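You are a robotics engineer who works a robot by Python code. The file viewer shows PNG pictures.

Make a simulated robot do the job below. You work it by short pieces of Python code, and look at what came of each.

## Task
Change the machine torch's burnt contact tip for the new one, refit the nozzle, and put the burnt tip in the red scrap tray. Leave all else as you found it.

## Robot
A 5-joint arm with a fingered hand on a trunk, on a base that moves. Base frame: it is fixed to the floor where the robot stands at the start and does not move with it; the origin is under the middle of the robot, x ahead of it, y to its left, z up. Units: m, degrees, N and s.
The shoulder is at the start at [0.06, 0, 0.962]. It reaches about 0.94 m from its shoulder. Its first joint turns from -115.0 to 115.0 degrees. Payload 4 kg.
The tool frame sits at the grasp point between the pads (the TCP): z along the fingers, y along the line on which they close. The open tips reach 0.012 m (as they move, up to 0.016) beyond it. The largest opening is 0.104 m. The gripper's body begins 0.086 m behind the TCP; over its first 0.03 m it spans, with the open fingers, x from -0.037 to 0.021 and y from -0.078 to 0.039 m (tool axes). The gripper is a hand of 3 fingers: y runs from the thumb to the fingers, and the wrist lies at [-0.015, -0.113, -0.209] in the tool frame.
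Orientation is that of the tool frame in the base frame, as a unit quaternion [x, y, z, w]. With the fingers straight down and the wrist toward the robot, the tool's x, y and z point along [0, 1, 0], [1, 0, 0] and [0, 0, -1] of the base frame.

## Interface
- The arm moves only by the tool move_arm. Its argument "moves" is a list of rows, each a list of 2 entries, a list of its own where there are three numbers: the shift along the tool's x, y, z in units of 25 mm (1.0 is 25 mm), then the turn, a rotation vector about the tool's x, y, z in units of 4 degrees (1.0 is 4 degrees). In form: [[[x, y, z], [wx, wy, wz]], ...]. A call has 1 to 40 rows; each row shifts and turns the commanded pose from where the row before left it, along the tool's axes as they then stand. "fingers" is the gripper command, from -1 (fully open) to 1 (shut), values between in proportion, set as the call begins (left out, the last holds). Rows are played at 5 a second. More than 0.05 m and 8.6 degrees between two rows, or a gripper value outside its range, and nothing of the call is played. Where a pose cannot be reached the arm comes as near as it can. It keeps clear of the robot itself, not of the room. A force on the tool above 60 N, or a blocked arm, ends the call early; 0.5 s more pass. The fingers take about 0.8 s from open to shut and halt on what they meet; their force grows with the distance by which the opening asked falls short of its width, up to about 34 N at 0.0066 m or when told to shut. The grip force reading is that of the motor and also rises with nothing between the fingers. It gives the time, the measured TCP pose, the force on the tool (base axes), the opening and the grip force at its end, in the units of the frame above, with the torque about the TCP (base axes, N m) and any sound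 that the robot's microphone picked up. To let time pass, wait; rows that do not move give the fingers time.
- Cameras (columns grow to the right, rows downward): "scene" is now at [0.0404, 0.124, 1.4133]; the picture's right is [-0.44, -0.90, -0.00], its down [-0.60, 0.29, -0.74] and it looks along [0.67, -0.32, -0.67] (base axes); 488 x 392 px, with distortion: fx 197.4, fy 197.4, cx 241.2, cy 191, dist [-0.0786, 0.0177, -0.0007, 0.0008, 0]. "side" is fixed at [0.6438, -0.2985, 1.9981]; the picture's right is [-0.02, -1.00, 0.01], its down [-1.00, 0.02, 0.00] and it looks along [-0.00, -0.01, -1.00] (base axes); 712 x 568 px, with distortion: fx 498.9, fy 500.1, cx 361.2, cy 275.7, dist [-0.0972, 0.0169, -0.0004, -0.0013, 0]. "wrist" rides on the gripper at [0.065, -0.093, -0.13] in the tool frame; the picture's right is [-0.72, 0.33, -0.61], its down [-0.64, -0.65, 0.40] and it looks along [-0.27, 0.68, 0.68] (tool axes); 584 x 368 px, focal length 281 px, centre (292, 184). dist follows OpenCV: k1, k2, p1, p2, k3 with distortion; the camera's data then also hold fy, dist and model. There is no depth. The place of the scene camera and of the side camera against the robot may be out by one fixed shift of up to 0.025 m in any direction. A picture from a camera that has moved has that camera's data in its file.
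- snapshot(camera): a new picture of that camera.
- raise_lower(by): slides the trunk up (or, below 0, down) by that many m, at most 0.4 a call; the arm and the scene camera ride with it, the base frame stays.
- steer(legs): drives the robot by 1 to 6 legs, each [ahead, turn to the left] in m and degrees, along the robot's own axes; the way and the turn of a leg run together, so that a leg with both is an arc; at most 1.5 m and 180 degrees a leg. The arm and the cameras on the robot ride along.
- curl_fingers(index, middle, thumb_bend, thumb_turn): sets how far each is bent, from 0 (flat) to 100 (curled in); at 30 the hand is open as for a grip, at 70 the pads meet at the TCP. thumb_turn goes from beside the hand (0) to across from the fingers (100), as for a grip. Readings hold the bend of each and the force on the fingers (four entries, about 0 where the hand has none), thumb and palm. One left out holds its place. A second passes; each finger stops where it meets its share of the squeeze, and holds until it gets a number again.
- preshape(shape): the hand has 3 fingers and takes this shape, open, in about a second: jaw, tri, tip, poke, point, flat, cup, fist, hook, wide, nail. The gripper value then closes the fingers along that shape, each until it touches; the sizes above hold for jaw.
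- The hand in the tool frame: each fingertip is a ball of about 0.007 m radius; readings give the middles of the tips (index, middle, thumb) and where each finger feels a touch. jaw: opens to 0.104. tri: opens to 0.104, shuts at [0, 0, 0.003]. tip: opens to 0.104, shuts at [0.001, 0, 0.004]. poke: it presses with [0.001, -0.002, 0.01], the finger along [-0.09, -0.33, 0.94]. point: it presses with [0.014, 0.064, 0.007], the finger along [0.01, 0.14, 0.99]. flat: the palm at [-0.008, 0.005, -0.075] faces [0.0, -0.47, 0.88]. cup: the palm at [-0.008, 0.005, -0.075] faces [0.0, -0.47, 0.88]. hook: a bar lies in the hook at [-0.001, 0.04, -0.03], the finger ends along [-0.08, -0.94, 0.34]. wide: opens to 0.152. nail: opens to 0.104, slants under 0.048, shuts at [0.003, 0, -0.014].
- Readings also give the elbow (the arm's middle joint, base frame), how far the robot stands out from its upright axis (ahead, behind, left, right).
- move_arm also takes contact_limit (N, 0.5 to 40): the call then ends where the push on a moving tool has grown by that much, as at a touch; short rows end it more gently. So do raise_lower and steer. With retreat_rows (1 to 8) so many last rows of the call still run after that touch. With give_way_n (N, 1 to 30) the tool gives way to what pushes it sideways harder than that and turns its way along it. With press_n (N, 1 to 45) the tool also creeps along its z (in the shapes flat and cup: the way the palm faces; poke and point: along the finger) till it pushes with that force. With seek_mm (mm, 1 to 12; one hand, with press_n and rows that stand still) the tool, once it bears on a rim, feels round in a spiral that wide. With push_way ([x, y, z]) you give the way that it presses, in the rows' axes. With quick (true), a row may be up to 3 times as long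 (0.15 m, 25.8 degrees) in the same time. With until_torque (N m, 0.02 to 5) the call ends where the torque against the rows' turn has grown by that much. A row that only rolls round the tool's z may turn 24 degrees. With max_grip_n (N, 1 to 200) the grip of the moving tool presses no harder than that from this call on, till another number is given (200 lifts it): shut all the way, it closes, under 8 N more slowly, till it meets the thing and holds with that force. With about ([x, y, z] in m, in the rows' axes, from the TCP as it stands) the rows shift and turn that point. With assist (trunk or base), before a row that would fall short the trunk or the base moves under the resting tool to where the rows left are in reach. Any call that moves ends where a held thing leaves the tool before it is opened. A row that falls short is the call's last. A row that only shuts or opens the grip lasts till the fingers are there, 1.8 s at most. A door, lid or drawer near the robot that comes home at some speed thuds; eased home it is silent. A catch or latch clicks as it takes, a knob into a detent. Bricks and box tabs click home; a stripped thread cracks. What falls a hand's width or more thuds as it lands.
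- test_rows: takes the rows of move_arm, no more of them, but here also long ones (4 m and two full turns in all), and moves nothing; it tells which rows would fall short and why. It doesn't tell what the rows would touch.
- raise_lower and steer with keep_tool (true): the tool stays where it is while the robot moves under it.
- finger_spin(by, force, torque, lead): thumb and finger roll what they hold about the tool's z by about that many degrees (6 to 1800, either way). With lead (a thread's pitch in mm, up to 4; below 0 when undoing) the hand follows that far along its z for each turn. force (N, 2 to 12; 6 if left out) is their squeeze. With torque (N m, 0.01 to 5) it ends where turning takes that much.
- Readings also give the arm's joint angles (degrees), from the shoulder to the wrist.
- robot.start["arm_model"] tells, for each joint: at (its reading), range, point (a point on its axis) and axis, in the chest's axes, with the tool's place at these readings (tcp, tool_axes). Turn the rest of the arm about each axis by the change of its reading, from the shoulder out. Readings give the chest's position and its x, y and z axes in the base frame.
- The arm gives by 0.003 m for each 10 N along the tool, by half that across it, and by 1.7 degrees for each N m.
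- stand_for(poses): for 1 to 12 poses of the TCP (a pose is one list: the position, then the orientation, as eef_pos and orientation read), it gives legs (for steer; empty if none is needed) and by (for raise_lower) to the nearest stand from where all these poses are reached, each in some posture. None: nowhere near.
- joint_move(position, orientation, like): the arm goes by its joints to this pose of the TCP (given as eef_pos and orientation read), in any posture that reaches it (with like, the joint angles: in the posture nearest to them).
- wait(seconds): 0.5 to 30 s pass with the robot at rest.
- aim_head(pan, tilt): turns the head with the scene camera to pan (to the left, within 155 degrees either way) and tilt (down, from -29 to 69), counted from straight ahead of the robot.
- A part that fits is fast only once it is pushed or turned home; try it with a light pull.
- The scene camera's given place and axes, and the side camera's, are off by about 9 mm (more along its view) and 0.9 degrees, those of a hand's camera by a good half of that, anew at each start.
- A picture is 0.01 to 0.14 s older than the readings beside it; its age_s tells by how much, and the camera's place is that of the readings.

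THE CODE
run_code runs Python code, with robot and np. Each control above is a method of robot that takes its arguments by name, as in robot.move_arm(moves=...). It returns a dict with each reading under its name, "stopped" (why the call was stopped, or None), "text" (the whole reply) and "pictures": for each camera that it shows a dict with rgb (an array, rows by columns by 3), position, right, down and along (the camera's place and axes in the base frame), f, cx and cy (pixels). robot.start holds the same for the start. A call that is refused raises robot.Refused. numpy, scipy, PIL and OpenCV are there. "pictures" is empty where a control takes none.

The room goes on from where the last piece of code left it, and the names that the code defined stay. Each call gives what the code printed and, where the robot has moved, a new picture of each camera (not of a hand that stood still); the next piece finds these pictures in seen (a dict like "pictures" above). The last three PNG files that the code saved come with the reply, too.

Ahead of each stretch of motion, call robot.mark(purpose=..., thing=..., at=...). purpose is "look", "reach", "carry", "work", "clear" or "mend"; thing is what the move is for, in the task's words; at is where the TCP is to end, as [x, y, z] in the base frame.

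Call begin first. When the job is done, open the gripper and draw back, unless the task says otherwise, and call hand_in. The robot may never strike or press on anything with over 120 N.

Request:
begin()

```text
The code runs in /workdir/runs/start0.
clock: 0.0
eef_pos: [0.2962, -0.5778, 1.2031]
orientation: [0.983, 0.183, -0.002, 0.0]
wrist_force: [1.4, -0.1, -0.3]
ft_torque: [-0.02, 0.0, -0.02]
opening: 0.1035
grip_force: 0.1
shape: jaw
bend: [30.0, 30.0, 30.0, 97.0]
finger forces: [0.0, 0.1, 0.1, 0.0, 0.0, 0.0]
fingertips: [[0.0066, 0.0581, 0.0025], [-0.011, 0.0593, 0.0036], [-0.0005, -0.059, 0.0023]]
joint angles: [69.1, 29.0, 0.0, 38.3, 0.0, 75.7, -0.3]
elbow: [0.1292, -0.1837, 1.2426]
trunk travel left (down, up): [-0.475, 0.515]
robot x, y, heading: [-0.0002, -0.0024, -0.2]
stands out: [0.335, 0.286, 0.326, 0.655]
chest position: [-0.0002, -0.0004, 0.9624]
chest axes: [[1.0, 0.0, 0.0], [0.0, 1.0, 0.0001], [0.0, -0.0001, 1.0]]
head pan, tilt: [-25.9, 42.1]
at 0 s; pictures: scene, wrist, side
```

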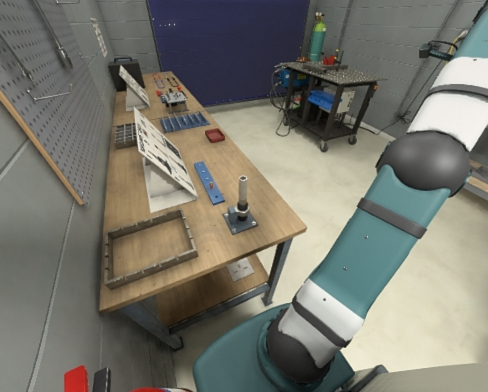

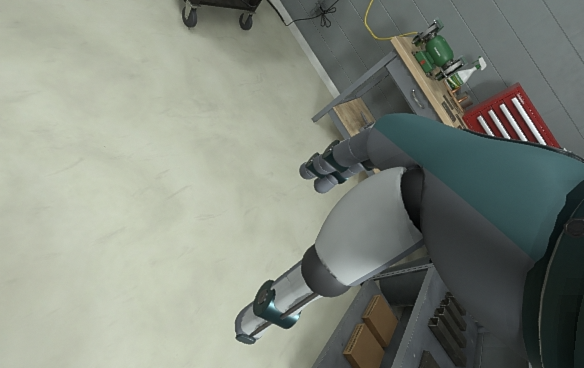

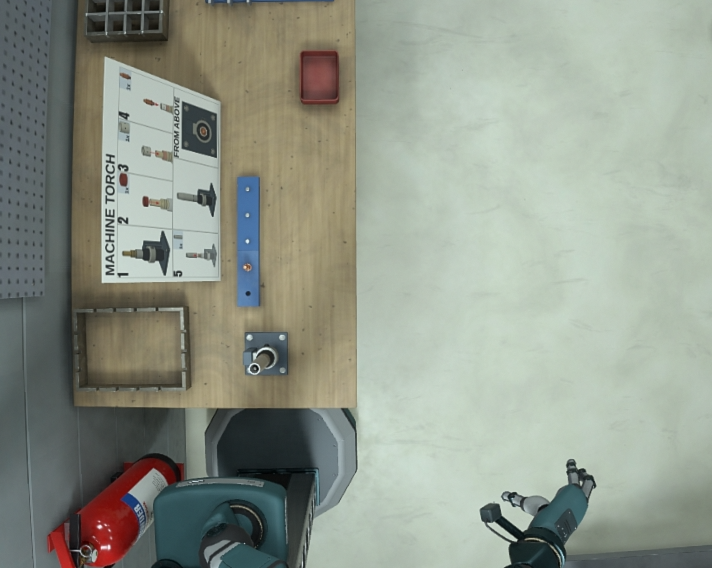

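```python
import numpy as np, cv2, json
from PIL import Image
print(robot.start.keys())
print(robot.start['text'])
print(robot.start['arm_model'])
P=robot.start['pictures']
for k,v in P.items():
    print(k,{a:(b if a!='rgb' else b.shape) for a,b in v.items()})
def crop(img,x0,y0,x1,y1,s,name,rot=0):
    c=img[y0:y1,x0:x1]
    c=cv2.resize(c,None,fx=s,fy=s,interpolation=cv2.INTER_CUBIC)
    if rot: c=np.ascontiguousarray(np.rot90(c,rot))
    Image.fromarray(c).save(name)
crop(P['side']['rgb'],90,50,230,290,6,'a.png',rot=-1)
crop(P['side']['rgb'],210,160,320,400,5,'b.png')
crop(P['scene']['rgb'],120,100,290,250,6,'c.png')
```

```text
dict_keys(['stopped', 'text', 'clock', 'eef_pos', 'orientation', 'wrist_force', 'ft_torque', 'opening', 'grip_force', 'shape', 'bend', 'finger forces', 'fingertips', 'joint angles', 'elbow', 'trunk travel left (down, up)', 'robot x, y, heading', 'stands out', 'chest position', 'chest axes', 'head pan, tilt', 'pictures', 'arm_model'])
clock: 0.0
eef_pos: [0.2962, -0.5778, 1.2031]
orientation: [0.983, 0.183, -0.002, 0.0]
wrist_force: [1.4, -0.1, -0.3]
ft_torque: [-0.02, 0.0, -0.02]
opening: 0.1035
grip_force: 0.1
shape: jaw
bend: [30.0, 30.0, 30.0, 97.0]
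finger forces: [0.0, 0.1, 0.1, 0.0, 0.0, 0.0]
fingertips: [[0.0066, 0.0581, 0.0025], [-0.011, 0.0593, 0.0036], [-0.0005, -0.059, 0.0023]]
joint angles: [69.1, 29.0, 0.0, 38.3, 0.0, 75.7, -0.3]
elbow: [0.1292, -0.1837, 1.2426]
trunk travel left (down, up): [-0.475, 0.515]
robot x, y, heading: [-0.0002, -0.0024, -0.2]
stands out: [0.335, 0.286, 0.326, 0.655]
chest position: [-0.0002, -0.0004, 0.9624]
chest axes: [[1.0, 0.0, 0.0], [0.0, 1.0, 0.0001], [0.0, -0.0001, 1.0]]
head pan, tilt: [-25.9, 42.1]
{'at': [69.14, 29.02, 0.0, 38.26, 0.0, 75.72, -0.31], 'range': [[-112.0, 112.0], [-18.0, 155.0], [0.0, 0.0], [2.0, 147.0], [0.0, 0.0], [-115.0, 115.0], [-172.0, 172.0]], 'point': [[0.06, 0.0001, -0.0999], [0.06, 0.0001, 0.0001], [0.0776, -0.0461, 0.0891], [0.1303, -0.1843, 0.2787], [0.1624, -0.2686, 0.357], [0.2416, -0.4764, 0.4502], [0.2566, -0.5158, 0.3943]], 'axis': [[0.0, -0.0001, -1.0], [0.9344, 0.3562, 0.0], [0.0, 0.0, 0.0], [0.9344, 0.3562, 0.0], [0.0, 0.0, 0.0], [0.9344, 0.3562, 0.0], [0.2144, -0.5624, -0.7986]], 'slides': [False, False, False, False, False, False, False], 'tcp': [0.2959, -0.5771, 0.2409], 'tool_axes': [[0.9329, 0.3602, -0.0033], [0.3602, -0.9329, 0.0001], [-0.003, -0.0013, -1.0]]}
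scene {'position': array([0.0404, 0.124 , 1.4133]), 'right': array([-4.370e-01, -8.994e-01, -1.000e-04]), 'down': array([-0.6028,  0.293 , -0.7422]), 'along': array([ 0.6675, -0.3243, -0.6702]), 'f': 197.4, 'cx': 241.2, 'cy': 191.0, 'fy': 197.4, 'dist': array([-0.0786,  0.0177, -0.0007,  0.0008,  0.    ]), 'model': 'radial', 'age_s': 0.025, 'rgb': (392, 488, 3)}
wrist {'position': array([ 0.3234, -0.465 ,  1.3342]), 'right': array([-0.5512, -0.5624,  0.6164]), 'down': array([-0.8344,  0.3777, -0.4014]), 'along': array([-0.007 , -0.7355, -0.6775]), 'f': 280.6, 'cx': 292.0, 'cy': 184.0, 'age_s': 0.028, 'rgb': (368, 584, 3)}
side {'position': array([ 0.6438, -0.2985,  1.9981]), 'right': array([-0.0201, -0.9997,  0.0143]), 'down': array([-0.9998,  0.0202,  0.0038]), 'along': array([-0.0041, -0.0142, -0.9999]), 'f': 498.9, 'cx': 361.2, 'cy': 275.7, 'fy': 500.1, 'dist': array([-0.0972,  0.0169, -0.0004, -0.0013,  0.    ]), 'model': 'radial', 'age_s': 0.11, 'rgb': (568, 712, 3)}
at 0 s; pictures: a.png, b.png, c.png
```

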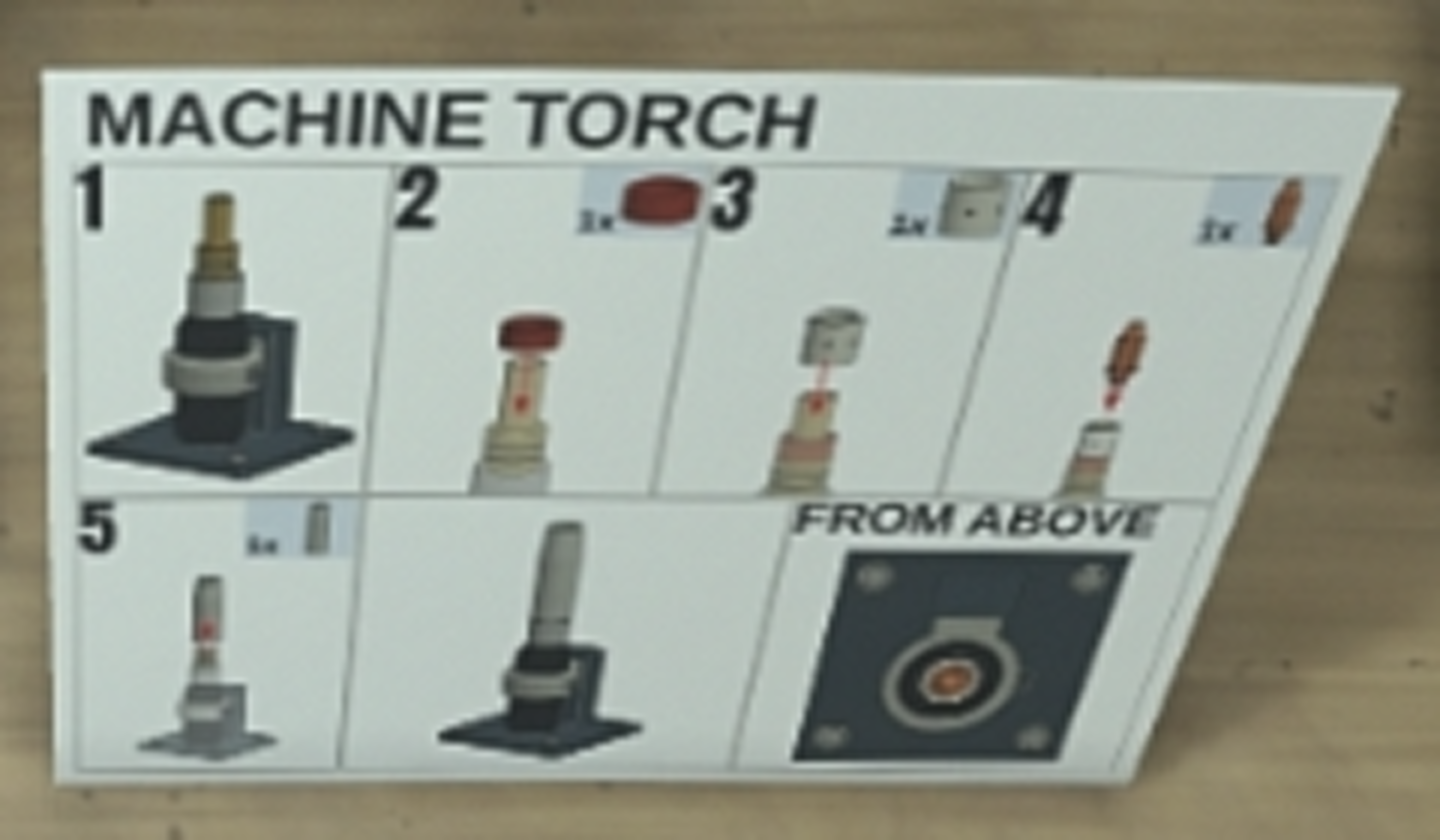

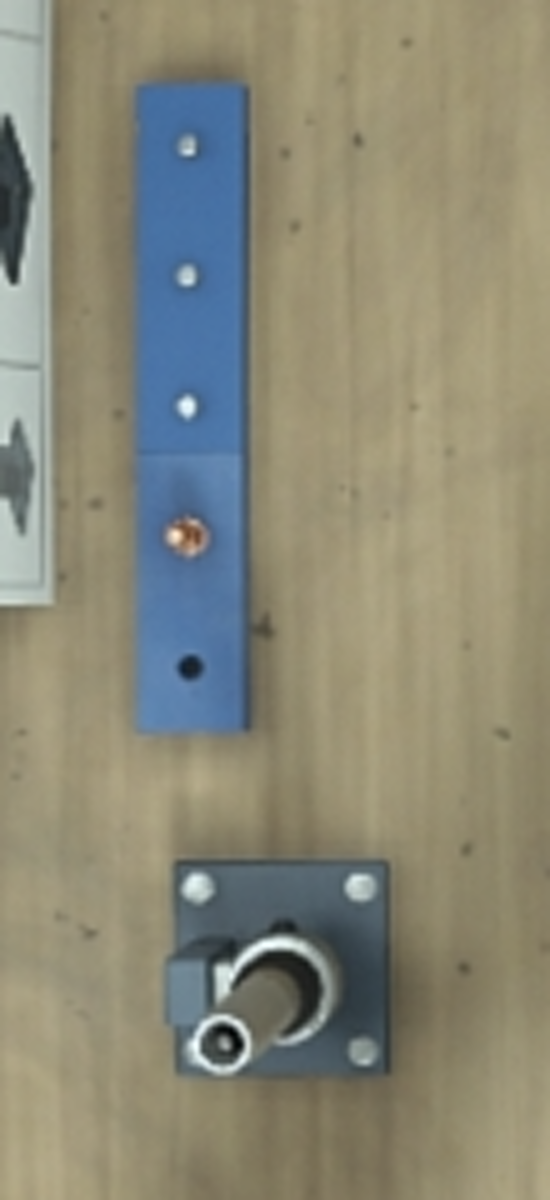

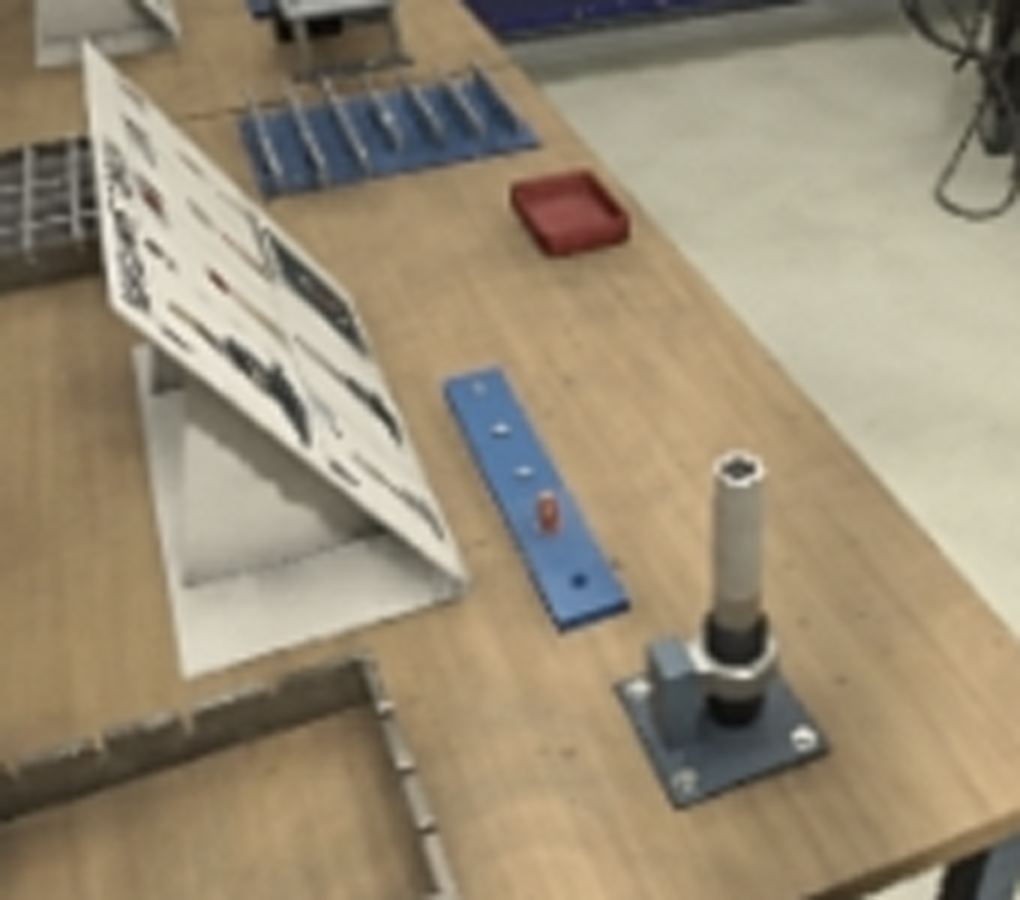

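```python
from scipy.spatial.transform import Rotation as Rot
def Kof(c): return np.array([[c['f'],0,c['cx']],[0,c.get('fy',c['f']),c['cy']],[0,0,1.]])
def Rof(c):
    R=np.array([c['right'],c['down'],c['along']],float).T
    U,_,Vt=np.linalg.svd(R); return U@Vt
def ray(c,u,v):
    d=c.get('dist',np.zeros(5))
    p=cv2.undistortPoints(np.array([[[u,v]]],float),Kof(c),np.array(d,float))[0,0]
    r=Rof(c)@np.array([p[0],p[1],1.]); return np.array(c['position'],float),r/np.linalg.norm(r)
def proj(c,X):
    X=np.atleast_2d(np.array(X,float)); Xc=(X-c['position'])@Rof(c)
    p,_=cv2.projectPoints(Xc,np.zeros(3),np.zeros(3),Kof(c),np.array(c.get('dist',np.zeros(5)),float))
    return p[:,0,:]
def tri(obs):
    A=np.zeros((3,3));b=np.zeros(3);rs=[]
    for c,u,v in obs:
        o,r=ray(c,u,v);M=np.eye(3)-np.outer(r,r);A+=M;b+=M@o;rs.append((o,M))
    X=np.linalg.solve(A,b);return X,[float(np.linalg.norm(M@(X-o))) for o,M in rs]
def onz(c,u,v,z):
    o,r=ray(c,u,v);return o+r*(z-o[2])/r[2]
S=P['side'];C=P['scene']
sb=lambda x,y:(210+(x+.5)/5-.5,160+(y+.5)/5-.5)
cc=lambda x,y:(120+(x+.5)/6-.5,100+(y+.5)/6-.5)
pts={'noztop':((222,1043),(739,468)),
'boltNL':((198,887),(638,690)),'boltSR':((363,1051),(803,738)),
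'plateSR':((390,1075),(829,745)),'plateNL':((176,861),(614,685)),
'hole':((190,667),(579,580)),'peg1':((187,406),(524,470)),'peg2':((187,275),(501,429)),'peg3':((187,146),(479,387)),
'newtip_top':((176,537),(547,497)),
'rackSL':((137,732),(560,626)),'rackSR':((246,732),(629,601)),'rackNL':((137,86),(443,380)),'rackNR':((246,85),(498,368))}
for k,(a,b) in pts.items():
    X,e=tri([(S,*sb(*a)),(C,*cc(*b))]);print(k,X.round(4),np.round(e,4))
X,e=tri([(S,356,407),(C,307,229)]);print('bench corner',X,e)
X,e=tri([(S,320,77),(C,*cc(570,205))]);print('tray',X,e)
X,e=tri([(S,101,283),(C,*cc(112,305))]);print('card top near',X,e)
X,e=tri([(S,104,57),(C,*cc(84,38))]);print('card top far',X,e)
X,e=tri([(S,221,281),(C,*cc(468,580))]);print('card bot near',X,e)
crop(P['scene']['rgb'],215,165,270,240,14,'a.png')
crop(P['side']['rgb'],235,325,295,385,14,'b.png')
crop(P['side']['rgb'],230,230,270,310,12,'c.png')
```

```text
noztop [ 0.4678 -0.0954  1.0346] [0.0059 0.0059]
boltNL [ 0.506  -0.0461  0.8466] [0.0074 0.0074]
boltSR [ 0.4285 -0.1216  0.8446] [0.0067 0.0067]
plateSR [ 0.4171 -0.1336  0.8439] [0.0069 0.0069]
plateNL [ 0.5181 -0.0351  0.8443] [0.008 0.008]
hole [ 0.6081 -0.046   0.8548] [0.0079 0.0079]
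peg1 [ 0.727  -0.0484  0.8648] [0.0086 0.0086]
peg2 [ 0.7867 -0.0491  0.8629] [0.0085 0.0085]
peg3 [ 0.8453 -0.05    0.8661] [0.0091 0.0091]
newtip_top [ 0.6671 -0.047   0.8839] [0.008 0.008]
rackSL [ 0.578  -0.0201  0.8493] [0.0072 0.0072]
rackSR [ 0.5778 -0.0704  0.851 ] [0.008 0.008]
rackNL [ 0.8738 -0.0269  0.8626] [0.0088 0.0088]
rackNR [ 0.8743 -0.0754  0.8597] [0.01 0.01]
bench corner [ 0.33073245 -0.29377822  0.82133167] [0.004039196306114789, 0.004039196306114767]
tray [ 1.09552583 -0.22161119  0.87983873] [0.009402182054843094, 0.009402182054843026]
card top near [0.63771743 0.17104305 1.10976228] [0.009518515710347971, 0.009518515710347777]
card top far [1.05048405 0.16095749 1.11918693] [0.010551119299758913, 0.010551119299759078]
card bot near [0.63778319 0.01912321 0.85559889] [0.012125289926016056, 0.01212528992601597]
at 0 s; pictures: a.png, b.png, c.png
```

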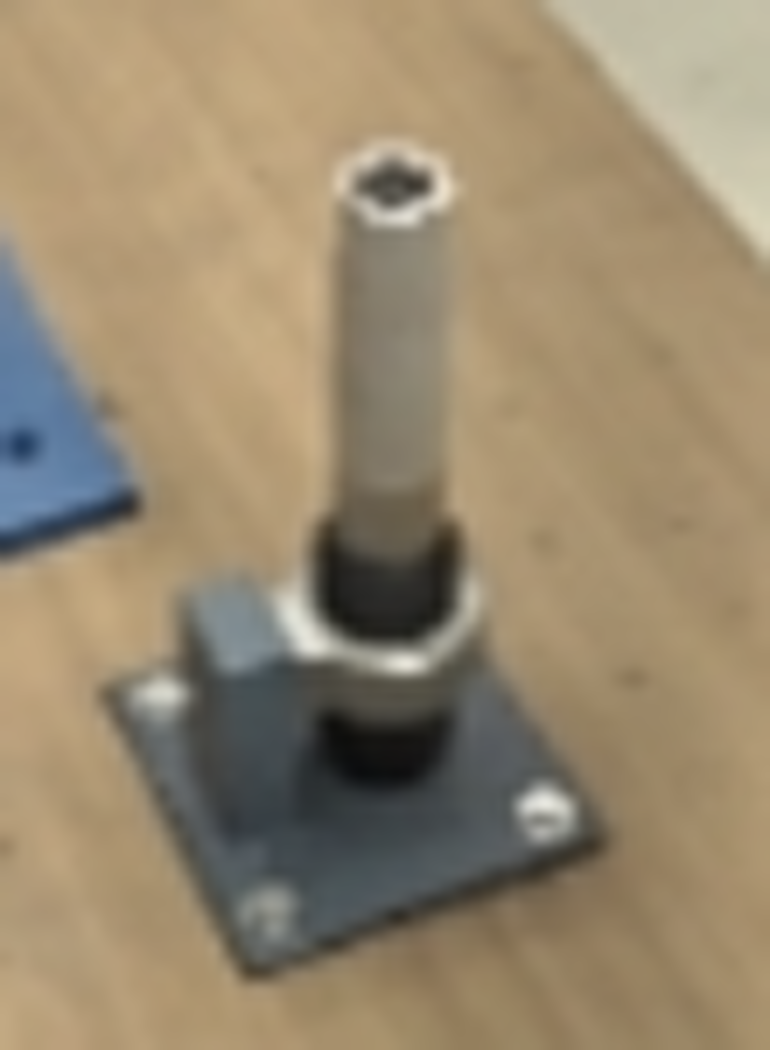

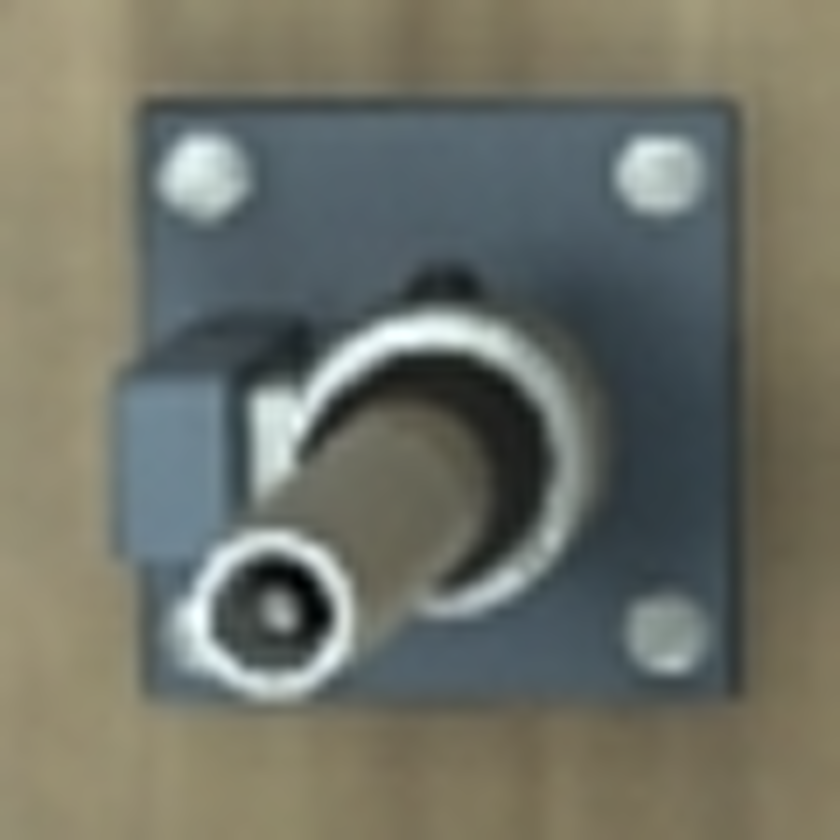

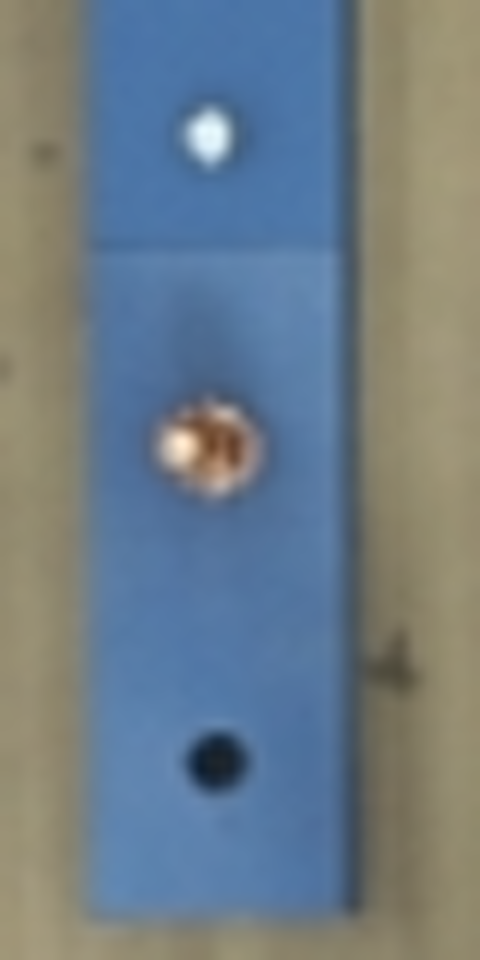

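```python
W=P['wrist']
crop(W['rgb'],280,0,584,368,3,'a.png')
crop(S['rgb'],0,380,712,568,2,'b.png')
crop(C['rgb'],0,0,488,392,3,'c.png')
for uv in [(313,368),(365,280),(385,270),(432,263),(313,120),(370,175),(190,27),(245,28)]:
    print(uv,onz(W,*uv,0).round(2),onz(W,*uv,0.8).round(2))
for uv in [(560,556),(712,548),(205,450),(357,450),(345,495),(325,415),(240,415)]:
    print(uv,onz(S,*uv,0).round(2),onz(S,*uv,0.3).round(2),onz(S,*uv,0.9).round(2))
for uv in [(268,305),(177,348),(323,151),(352,143),(283,135)]:
    print(uv,onz(C,*uv,0).round(2))
```

```text
(313, 368) [-0.56 -1.26  0.  ] [-0.03 -0.78  0.8 ]
(365, 280) [-0.57 -2.    0.  ] [-0.03 -1.08  0.8 ]
(385, 270) [-0.67 -2.27  0.  ] [-0.08 -1.19  0.8 ]
(432, 263) [-1.1  -2.98  0.  ] [-0.25 -1.47  0.8 ]
(313, 120) [ 0.67 -2.6   0.  ] [ 0.46 -1.32  0.8 ]
(370, 175) [-0.04 -2.91 -0.  ] [ 0.18 -1.44  0.8 ]
(190, 27) [ 1.62 -1.93  0.  ] [ 0.84 -1.05  0.8 ]
(245, 28) [ 1.64 -2.5   0.  ] [ 0.85 -1.28  0.8 ]
(560, 556) [-0.57 -1.15 -0.  ] [-0.39 -1.02  0.3 ] [-0.02 -0.77  0.9 ]
(712, 548) [-0.59 -1.85  0.  ] [-0.41 -1.62  0.3 ] [-0.04 -1.15  0.9 ]
(205, 450) [-0.06  0.32  0.  ] [0.05 0.23 0.3 ] [0.26 0.04 0.9 ]
(357, 450) [-0.07 -0.3   0.  ] [ 0.04 -0.3   0.3 ] [ 0.25 -0.3   0.9 ]
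(345, 495) [-0.26 -0.24  0.  ] [-0.12 -0.25  0.3 ] [ 0.15 -0.27  0.9 ]
(325, 415) [ 0.08 -0.17  0.  ] [ 0.16 -0.19  0.3 ] [ 0.33 -0.23  0.9 ]
(240, 415) [0.08 0.17 0.  ] [0.17 0.1  0.3 ] [ 0.34 -0.04  0.9 ]
(268, 305) [ 0.36 -0.23  0.  ]
(177, 348) [0.38 0.38 0.  ]
(323, 151) [ 1.7  -1.96  0.  ]
(352, 143) [ 1.69 -2.55  0.  ]
(283, 135) [ 2.35 -1.73  0.  ]
at 0 s; pictures: a.png, b.png, c.png
```

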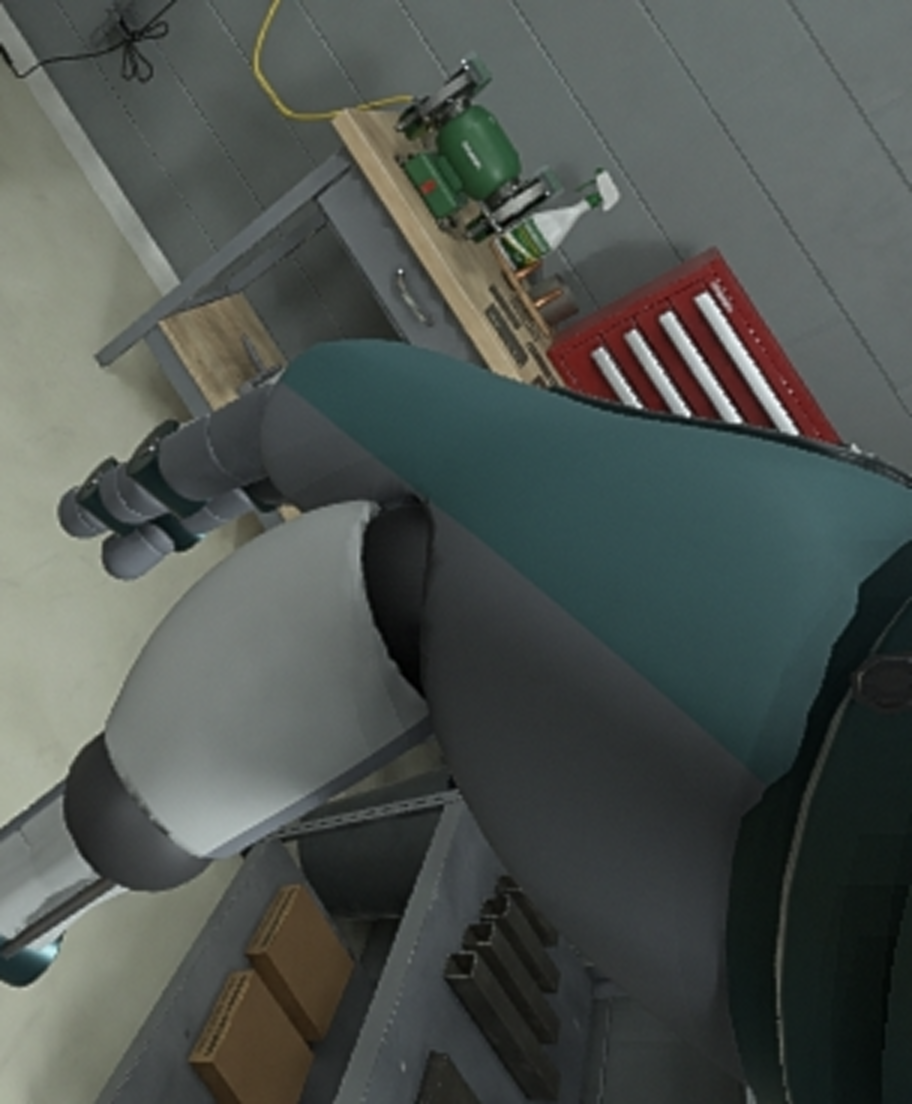

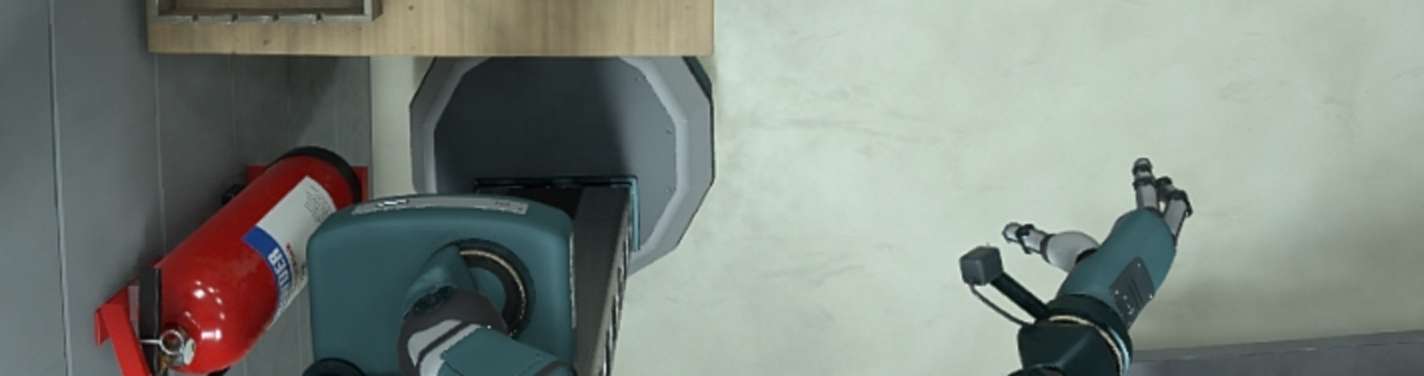

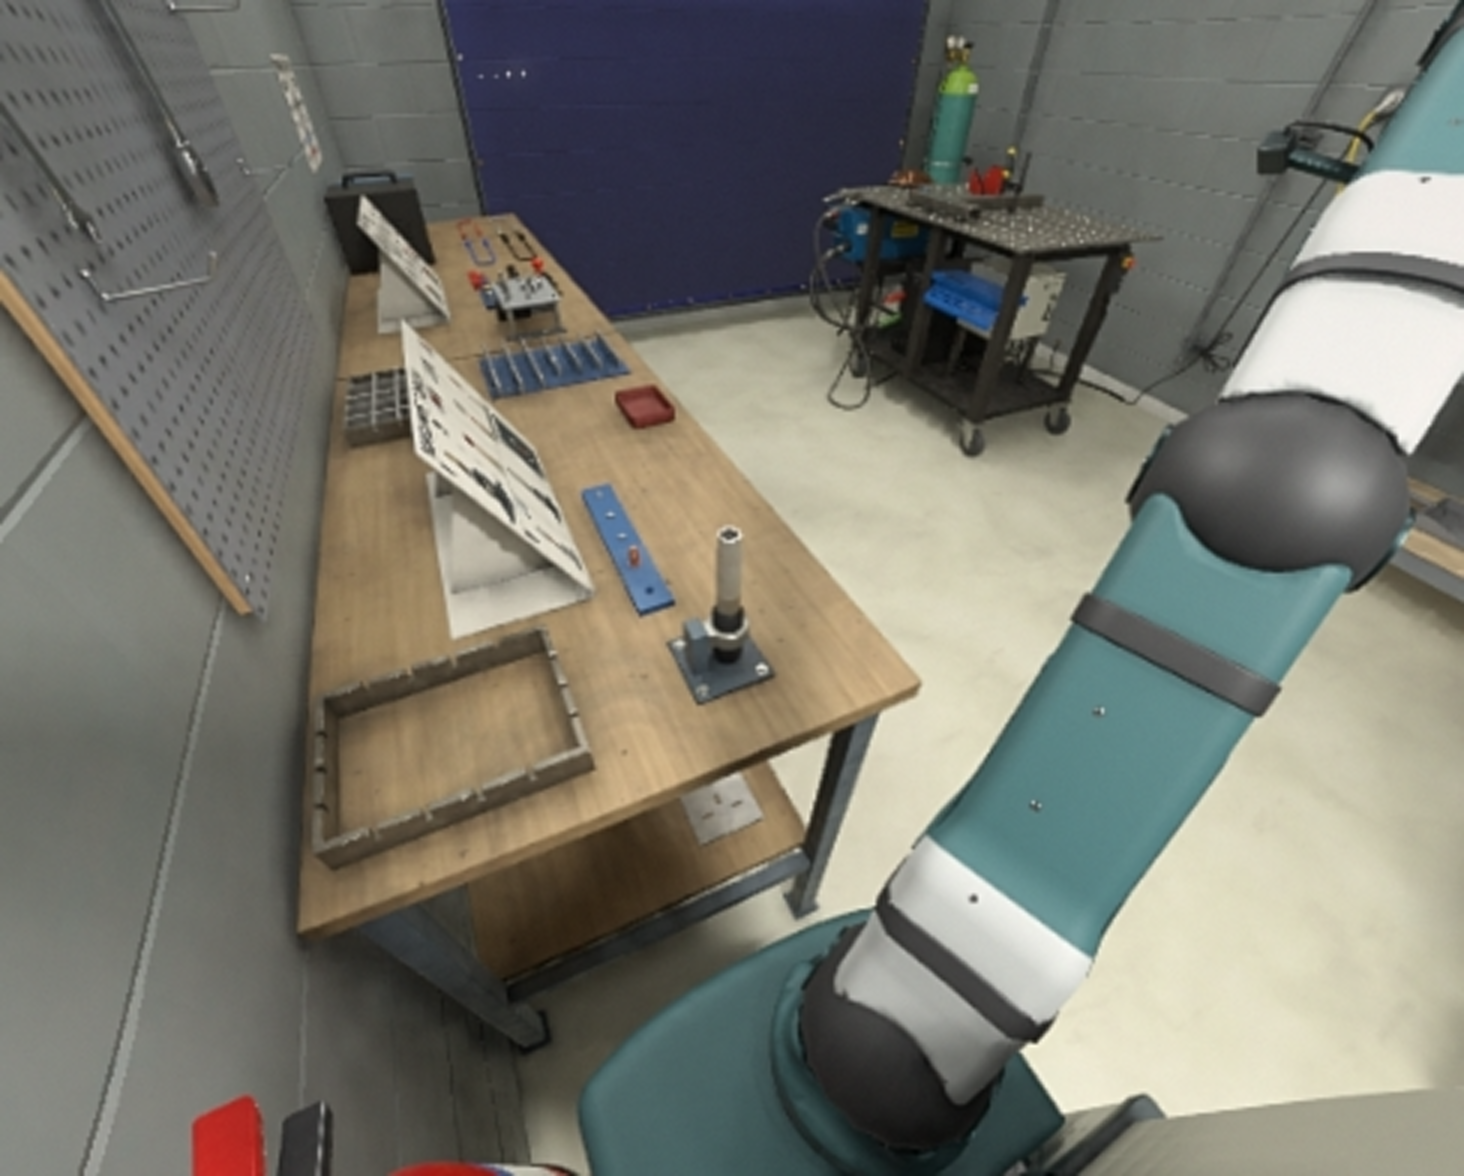

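```python
last=robot.start
def pose(r=None):
    r=r or last
    return np.array(r['eef_pos'],float),Rot.from_quat(r['orientation']).as_matrix()
def shoulder(r=None):
    r=r or last
    A=np.array(r['chest axes'],float)
    return np.array(r['chest position'])+0.06*A[0]
def Rdown(p,r=None):
    s=shoulder(r); d=np.array(p[:2])-s[:2]
    phi=np.arctan2(d[1],d[0])-np.arcsin(0.015/np.linalg.norm(d))
    return np.array([[-np.sin(phi),np.cos(phi),0],[np.cos(phi),np.sin(phi),0],[0,0,-1.]]).T
def rows_for(ps,p0=None,R0=None,Rs=None):
    if p0 is None: p0,R0=pose()
    rows=[];p,R=p0,R0
    for i,q in enumerate(ps):
        Rq=Rdown(q) if Rs is None else Rs[i]
        rows.append([list(map(float,R.T@(q-p)/0.025)),list(map(float,np.degrees(Rot.from_matrix(R.T@Rq).as_rotvec())/4))])
        p,R=np.array(q),Rq
    return rows
def smooth_path(way,v=0.16,rad=0.03,nmin=2):
    way=[np.array(w,float) for w in way]
    pts=[way[0]]
    for i in range(1,len(way)-1):
        a,b,c=way[i-1],way[i],way[i+1]
        r1=min(rad,np.linalg.norm(b-a)*0.5);r2=min(rad,np.linalg.norm(c-b)*0.5)
        s=b+(a-b)/np.linalg.norm(a-b)*r1;e=b+(c-b)/np.linalg.norm(c-b)*r2
        for t in np.linspace(0,1,12): pts.append((1-t)**2*s+2*t*(1-t)*b+t*t*e)
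    pts.append(way[-1]);pts=np.array(pts)
    L=np.r_[0,np.cumsum(np.linalg.norm(np.diff(pts,axis=0),axis=1)+1e-9)]
    n=int(min(40,max(nmin,np.ceil(L[-1]/(v*0.2))+1)))
    w=np.minimum(1,np.minimum(np.arange(1,n+1),np.arange(n,0,-1))/2.5)
    s=np.cumsum(w)/w.sum()*L[-1]
    return np.array([np.interp(s,L,pts[:,k]) for k in range(3)]).T
LOG=[]
def show(r):
    global last
    last=r
    p,R=pose(r)
    print('t',r['clock'],'pos',p,'tilt',np.round(np.degrees(R[:2,2]),2),'F',r['wrist_force'],'T',r['ft_torque'],'open',r['opening'],'grip',r['grip_force'],'stop',r['stopped'])
    print('   tips',r['fingertips'],'ff',r['finger forces'],'q',r['joint angles'],'chest',r['chest position'])
    ex=[l for l in r['text'].split('\n') if l.split(':')[0] not in robot.start.keys()]
    if ex: print('   ',ex)
    LOG.append(r)
    return r
def go(way,v=0.16,rad=0.03,nmin=2,hold=0,**kw):
    p0,R0=pose()
    ps=smooth_path([p0]+list(way),v,rad,nmin)
    rows=rows_for(ps)+[[[0,0,0],[0,0,0]]]*hold
    return show(robot.move_arm(moves=rows,**kw))
def test(way,v=0.16,rad=0.03):
    p0,R0=pose()
    rows=rows_for(smooth_path([p0]+list(way),v,rad))
    print(robot.test_rows(moves=rows)['text'])
test([[0.44,-0.22,1.13],[0.468,-0.092,1.09],[0.468,-0.092,1.0],[0.468,-0.092,1.12],[0.787,-0.05,1.05],[0.787,-0.05,0.91]],v=0.25)
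```

```text
every row is in reach
fingertips at the last pose, as now bent (base frame): [[0.845, -0.049, 0.907], [0.844, -0.066, 0.906], [0.728, -0.044, 0.908]]
at 0 s; pictures: scene, wrist, side
```

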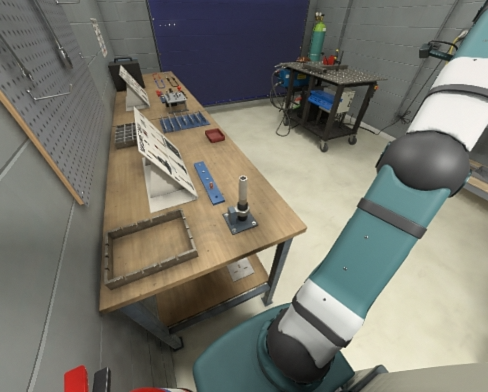

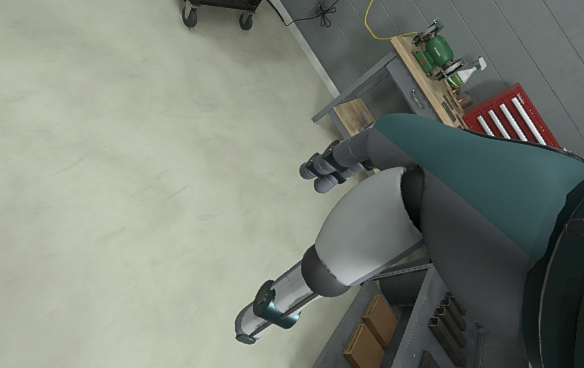

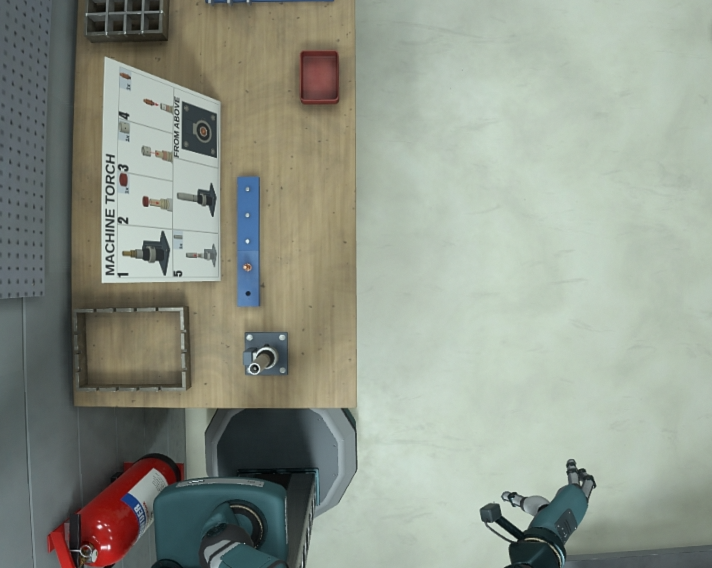

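```python
VIEWS={}
VIEWS['0']=(robot.start,P)
robot.mark(purpose="reach",thing="nozzle",at=[0.468,-0.092,1.01])
r=go([[0.445,-0.19,1.115]],v=0.25,fingers=-0.1)
VIEWS['1']=(r,r['pictures'])
print(r['pictures'].keys())
crop(r['pictures']['wrist']['rgb'],0,0,584,368,2.5,'a.png')
```

```text
Traceback (most recent call last):
  File "code5", line 5, in <module>
    r=go([[0.445,-0.19,1.115]],v=0.25,fingers=-0.1)
  File "code4", line 51, in go
    return show(robot.move_arm(moves=rows,**kw))
                ~~~~~~~~~~~~~~^^^^^^^^^^^^^^^^^
Refused: row 3 steps farther than a row can; nothing moved
at 0 s; pictures: scene, wrist, side
```

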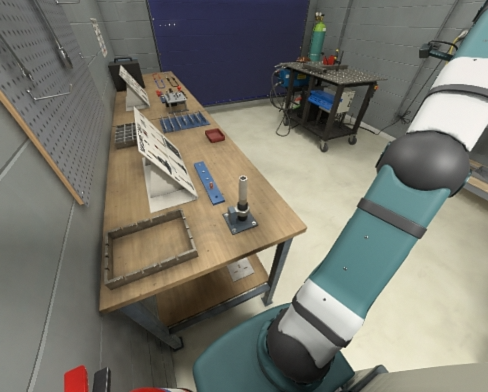

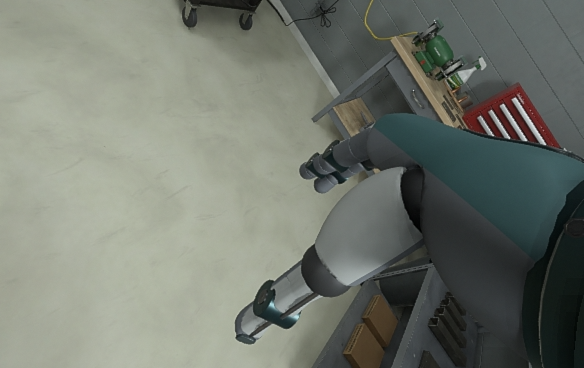

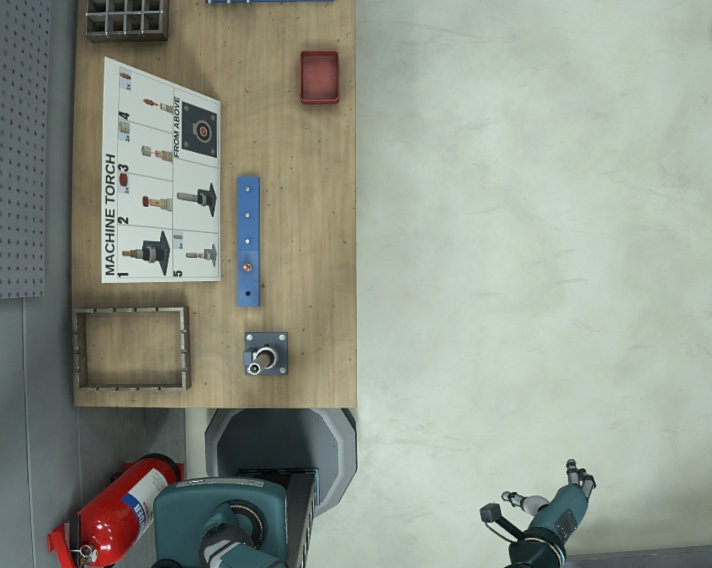

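```python
robot.mark(purpose="reach",thing="nozzle",at=[0.468,-0.092,1.01])
r=go([[0.445,-0.19,1.115]],v=0.19,fingers=-0.1)
VIEWS['1']=(r,r['pictures'])
print(r['pictures'].keys())
crop(r['pictures']['wrist']['rgb'],0,0,584,368,2.5,'a.png')
```

```text
t 3.1 pos [ 0.4435 -0.1891  1.1134] tilt [-0.1  -0.06] F [0.3, 0.0, 0.3] T [-0.03, 0.02, -0.02] open 0.0564 grip 0.0 stop None
   tips [[0.0062, 0.0362, 0.0042], [-0.0112, 0.0362, 0.004], [0.0003, -0.0363, 0.0032]] ff [0.0, 0.1, 0.1, 0.0, 0.0, 0.1] q [28.3, -13.3, 0.0, 105.7, 0.0, 50.6, -0.1] chest [-0.0002, -0.0003, 0.9624]
    ["joints allow a turn about the tool's z of: [0.0, 0.0]"]
dict_keys([])
Traceback (most recent call last):
  File "code6", line 6, in <module>
    crop(r['pictures']['wrist']['rgb'],0,0,584,368,2.5,'a.png')
         ~~~~~~~~~~~~~^^^^^^^^^
KeyError: 'wrist'
at 3 s; pictures: scene, wrist, side
```

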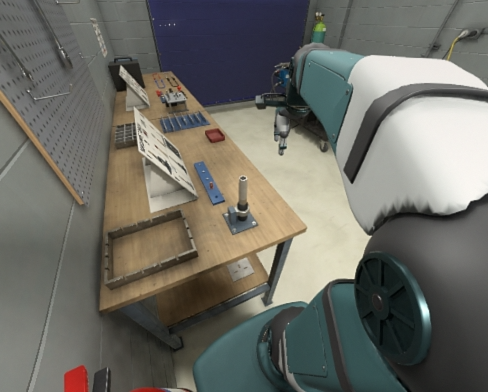

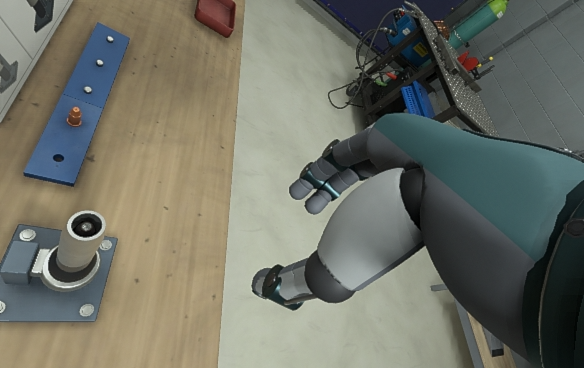

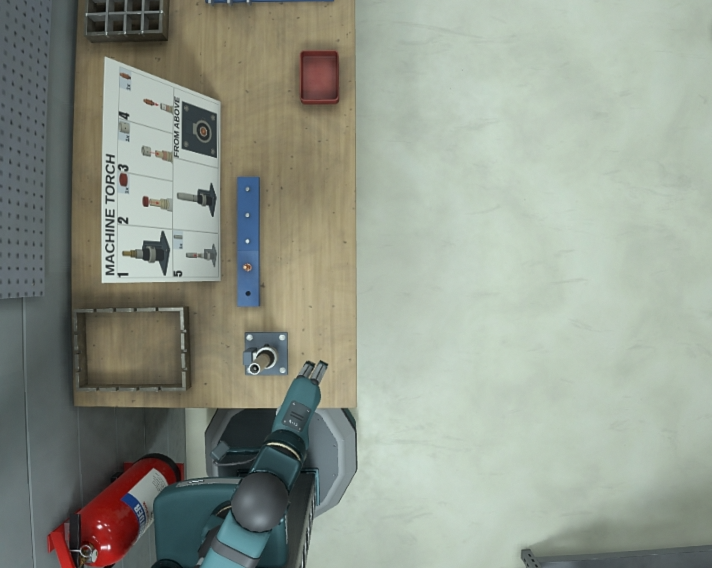

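```python
VIEWS['1']=(last,dict(seen))
W1=seen['wrist']
print({a:b for a,b in W1.items() if a!='rgb'})
crop(W1['rgb'],0,190,140,340,7,'a.png')
crop(W1['rgb'],10,10,150,200,6,'b.png')
crop(W1['rgb'],230,130,390,330,6,'c.png')
X,e=tri([(S,*sb(222,1043)),(C,*cc(739,468)),(W1,86,225)]);print(X,e)
X,e=tri([(S,*sb(222,1043)),(W1,86,225)]);print(X,e)
X,e=tri([(C,*cc(739,468)),(W1,86,225)]);print(X,e)
p,R=pose()
print(proj(W1,p+np.array(last['fingertips'])@R.T))
```

```text
{'position': array([ 0.3933, -0.0867,  1.245 ]), 'right': array([-0.0519, -0.7867,  0.6152]), 'down': array([-0.8778, -0.2578, -0.4038]), 'along': array([ 0.4762, -0.561 , -0.6772]), 'f': 280.6, 'cx': 292.0, 'cy': 184.0, 'age_s': 0.028}
[ 0.46536691 -0.0934565   1.03399754] [0.006933185994431666, 0.005923231149860377, 0.004463054466869926]
[ 0.4640728  -0.09428481  1.02192847] [0.003987896609018265, 0.003987896609018306]
[ 0.46078674 -0.08822418  1.04212866] [0.002553057941394597, 0.002553057941394679]
[[294.50988288 197.75427782]
 [312.08151866 212.92388022]
 [259.65293522 298.39305483]]
at 3 s; pictures: a.png, b.png, c.png
```

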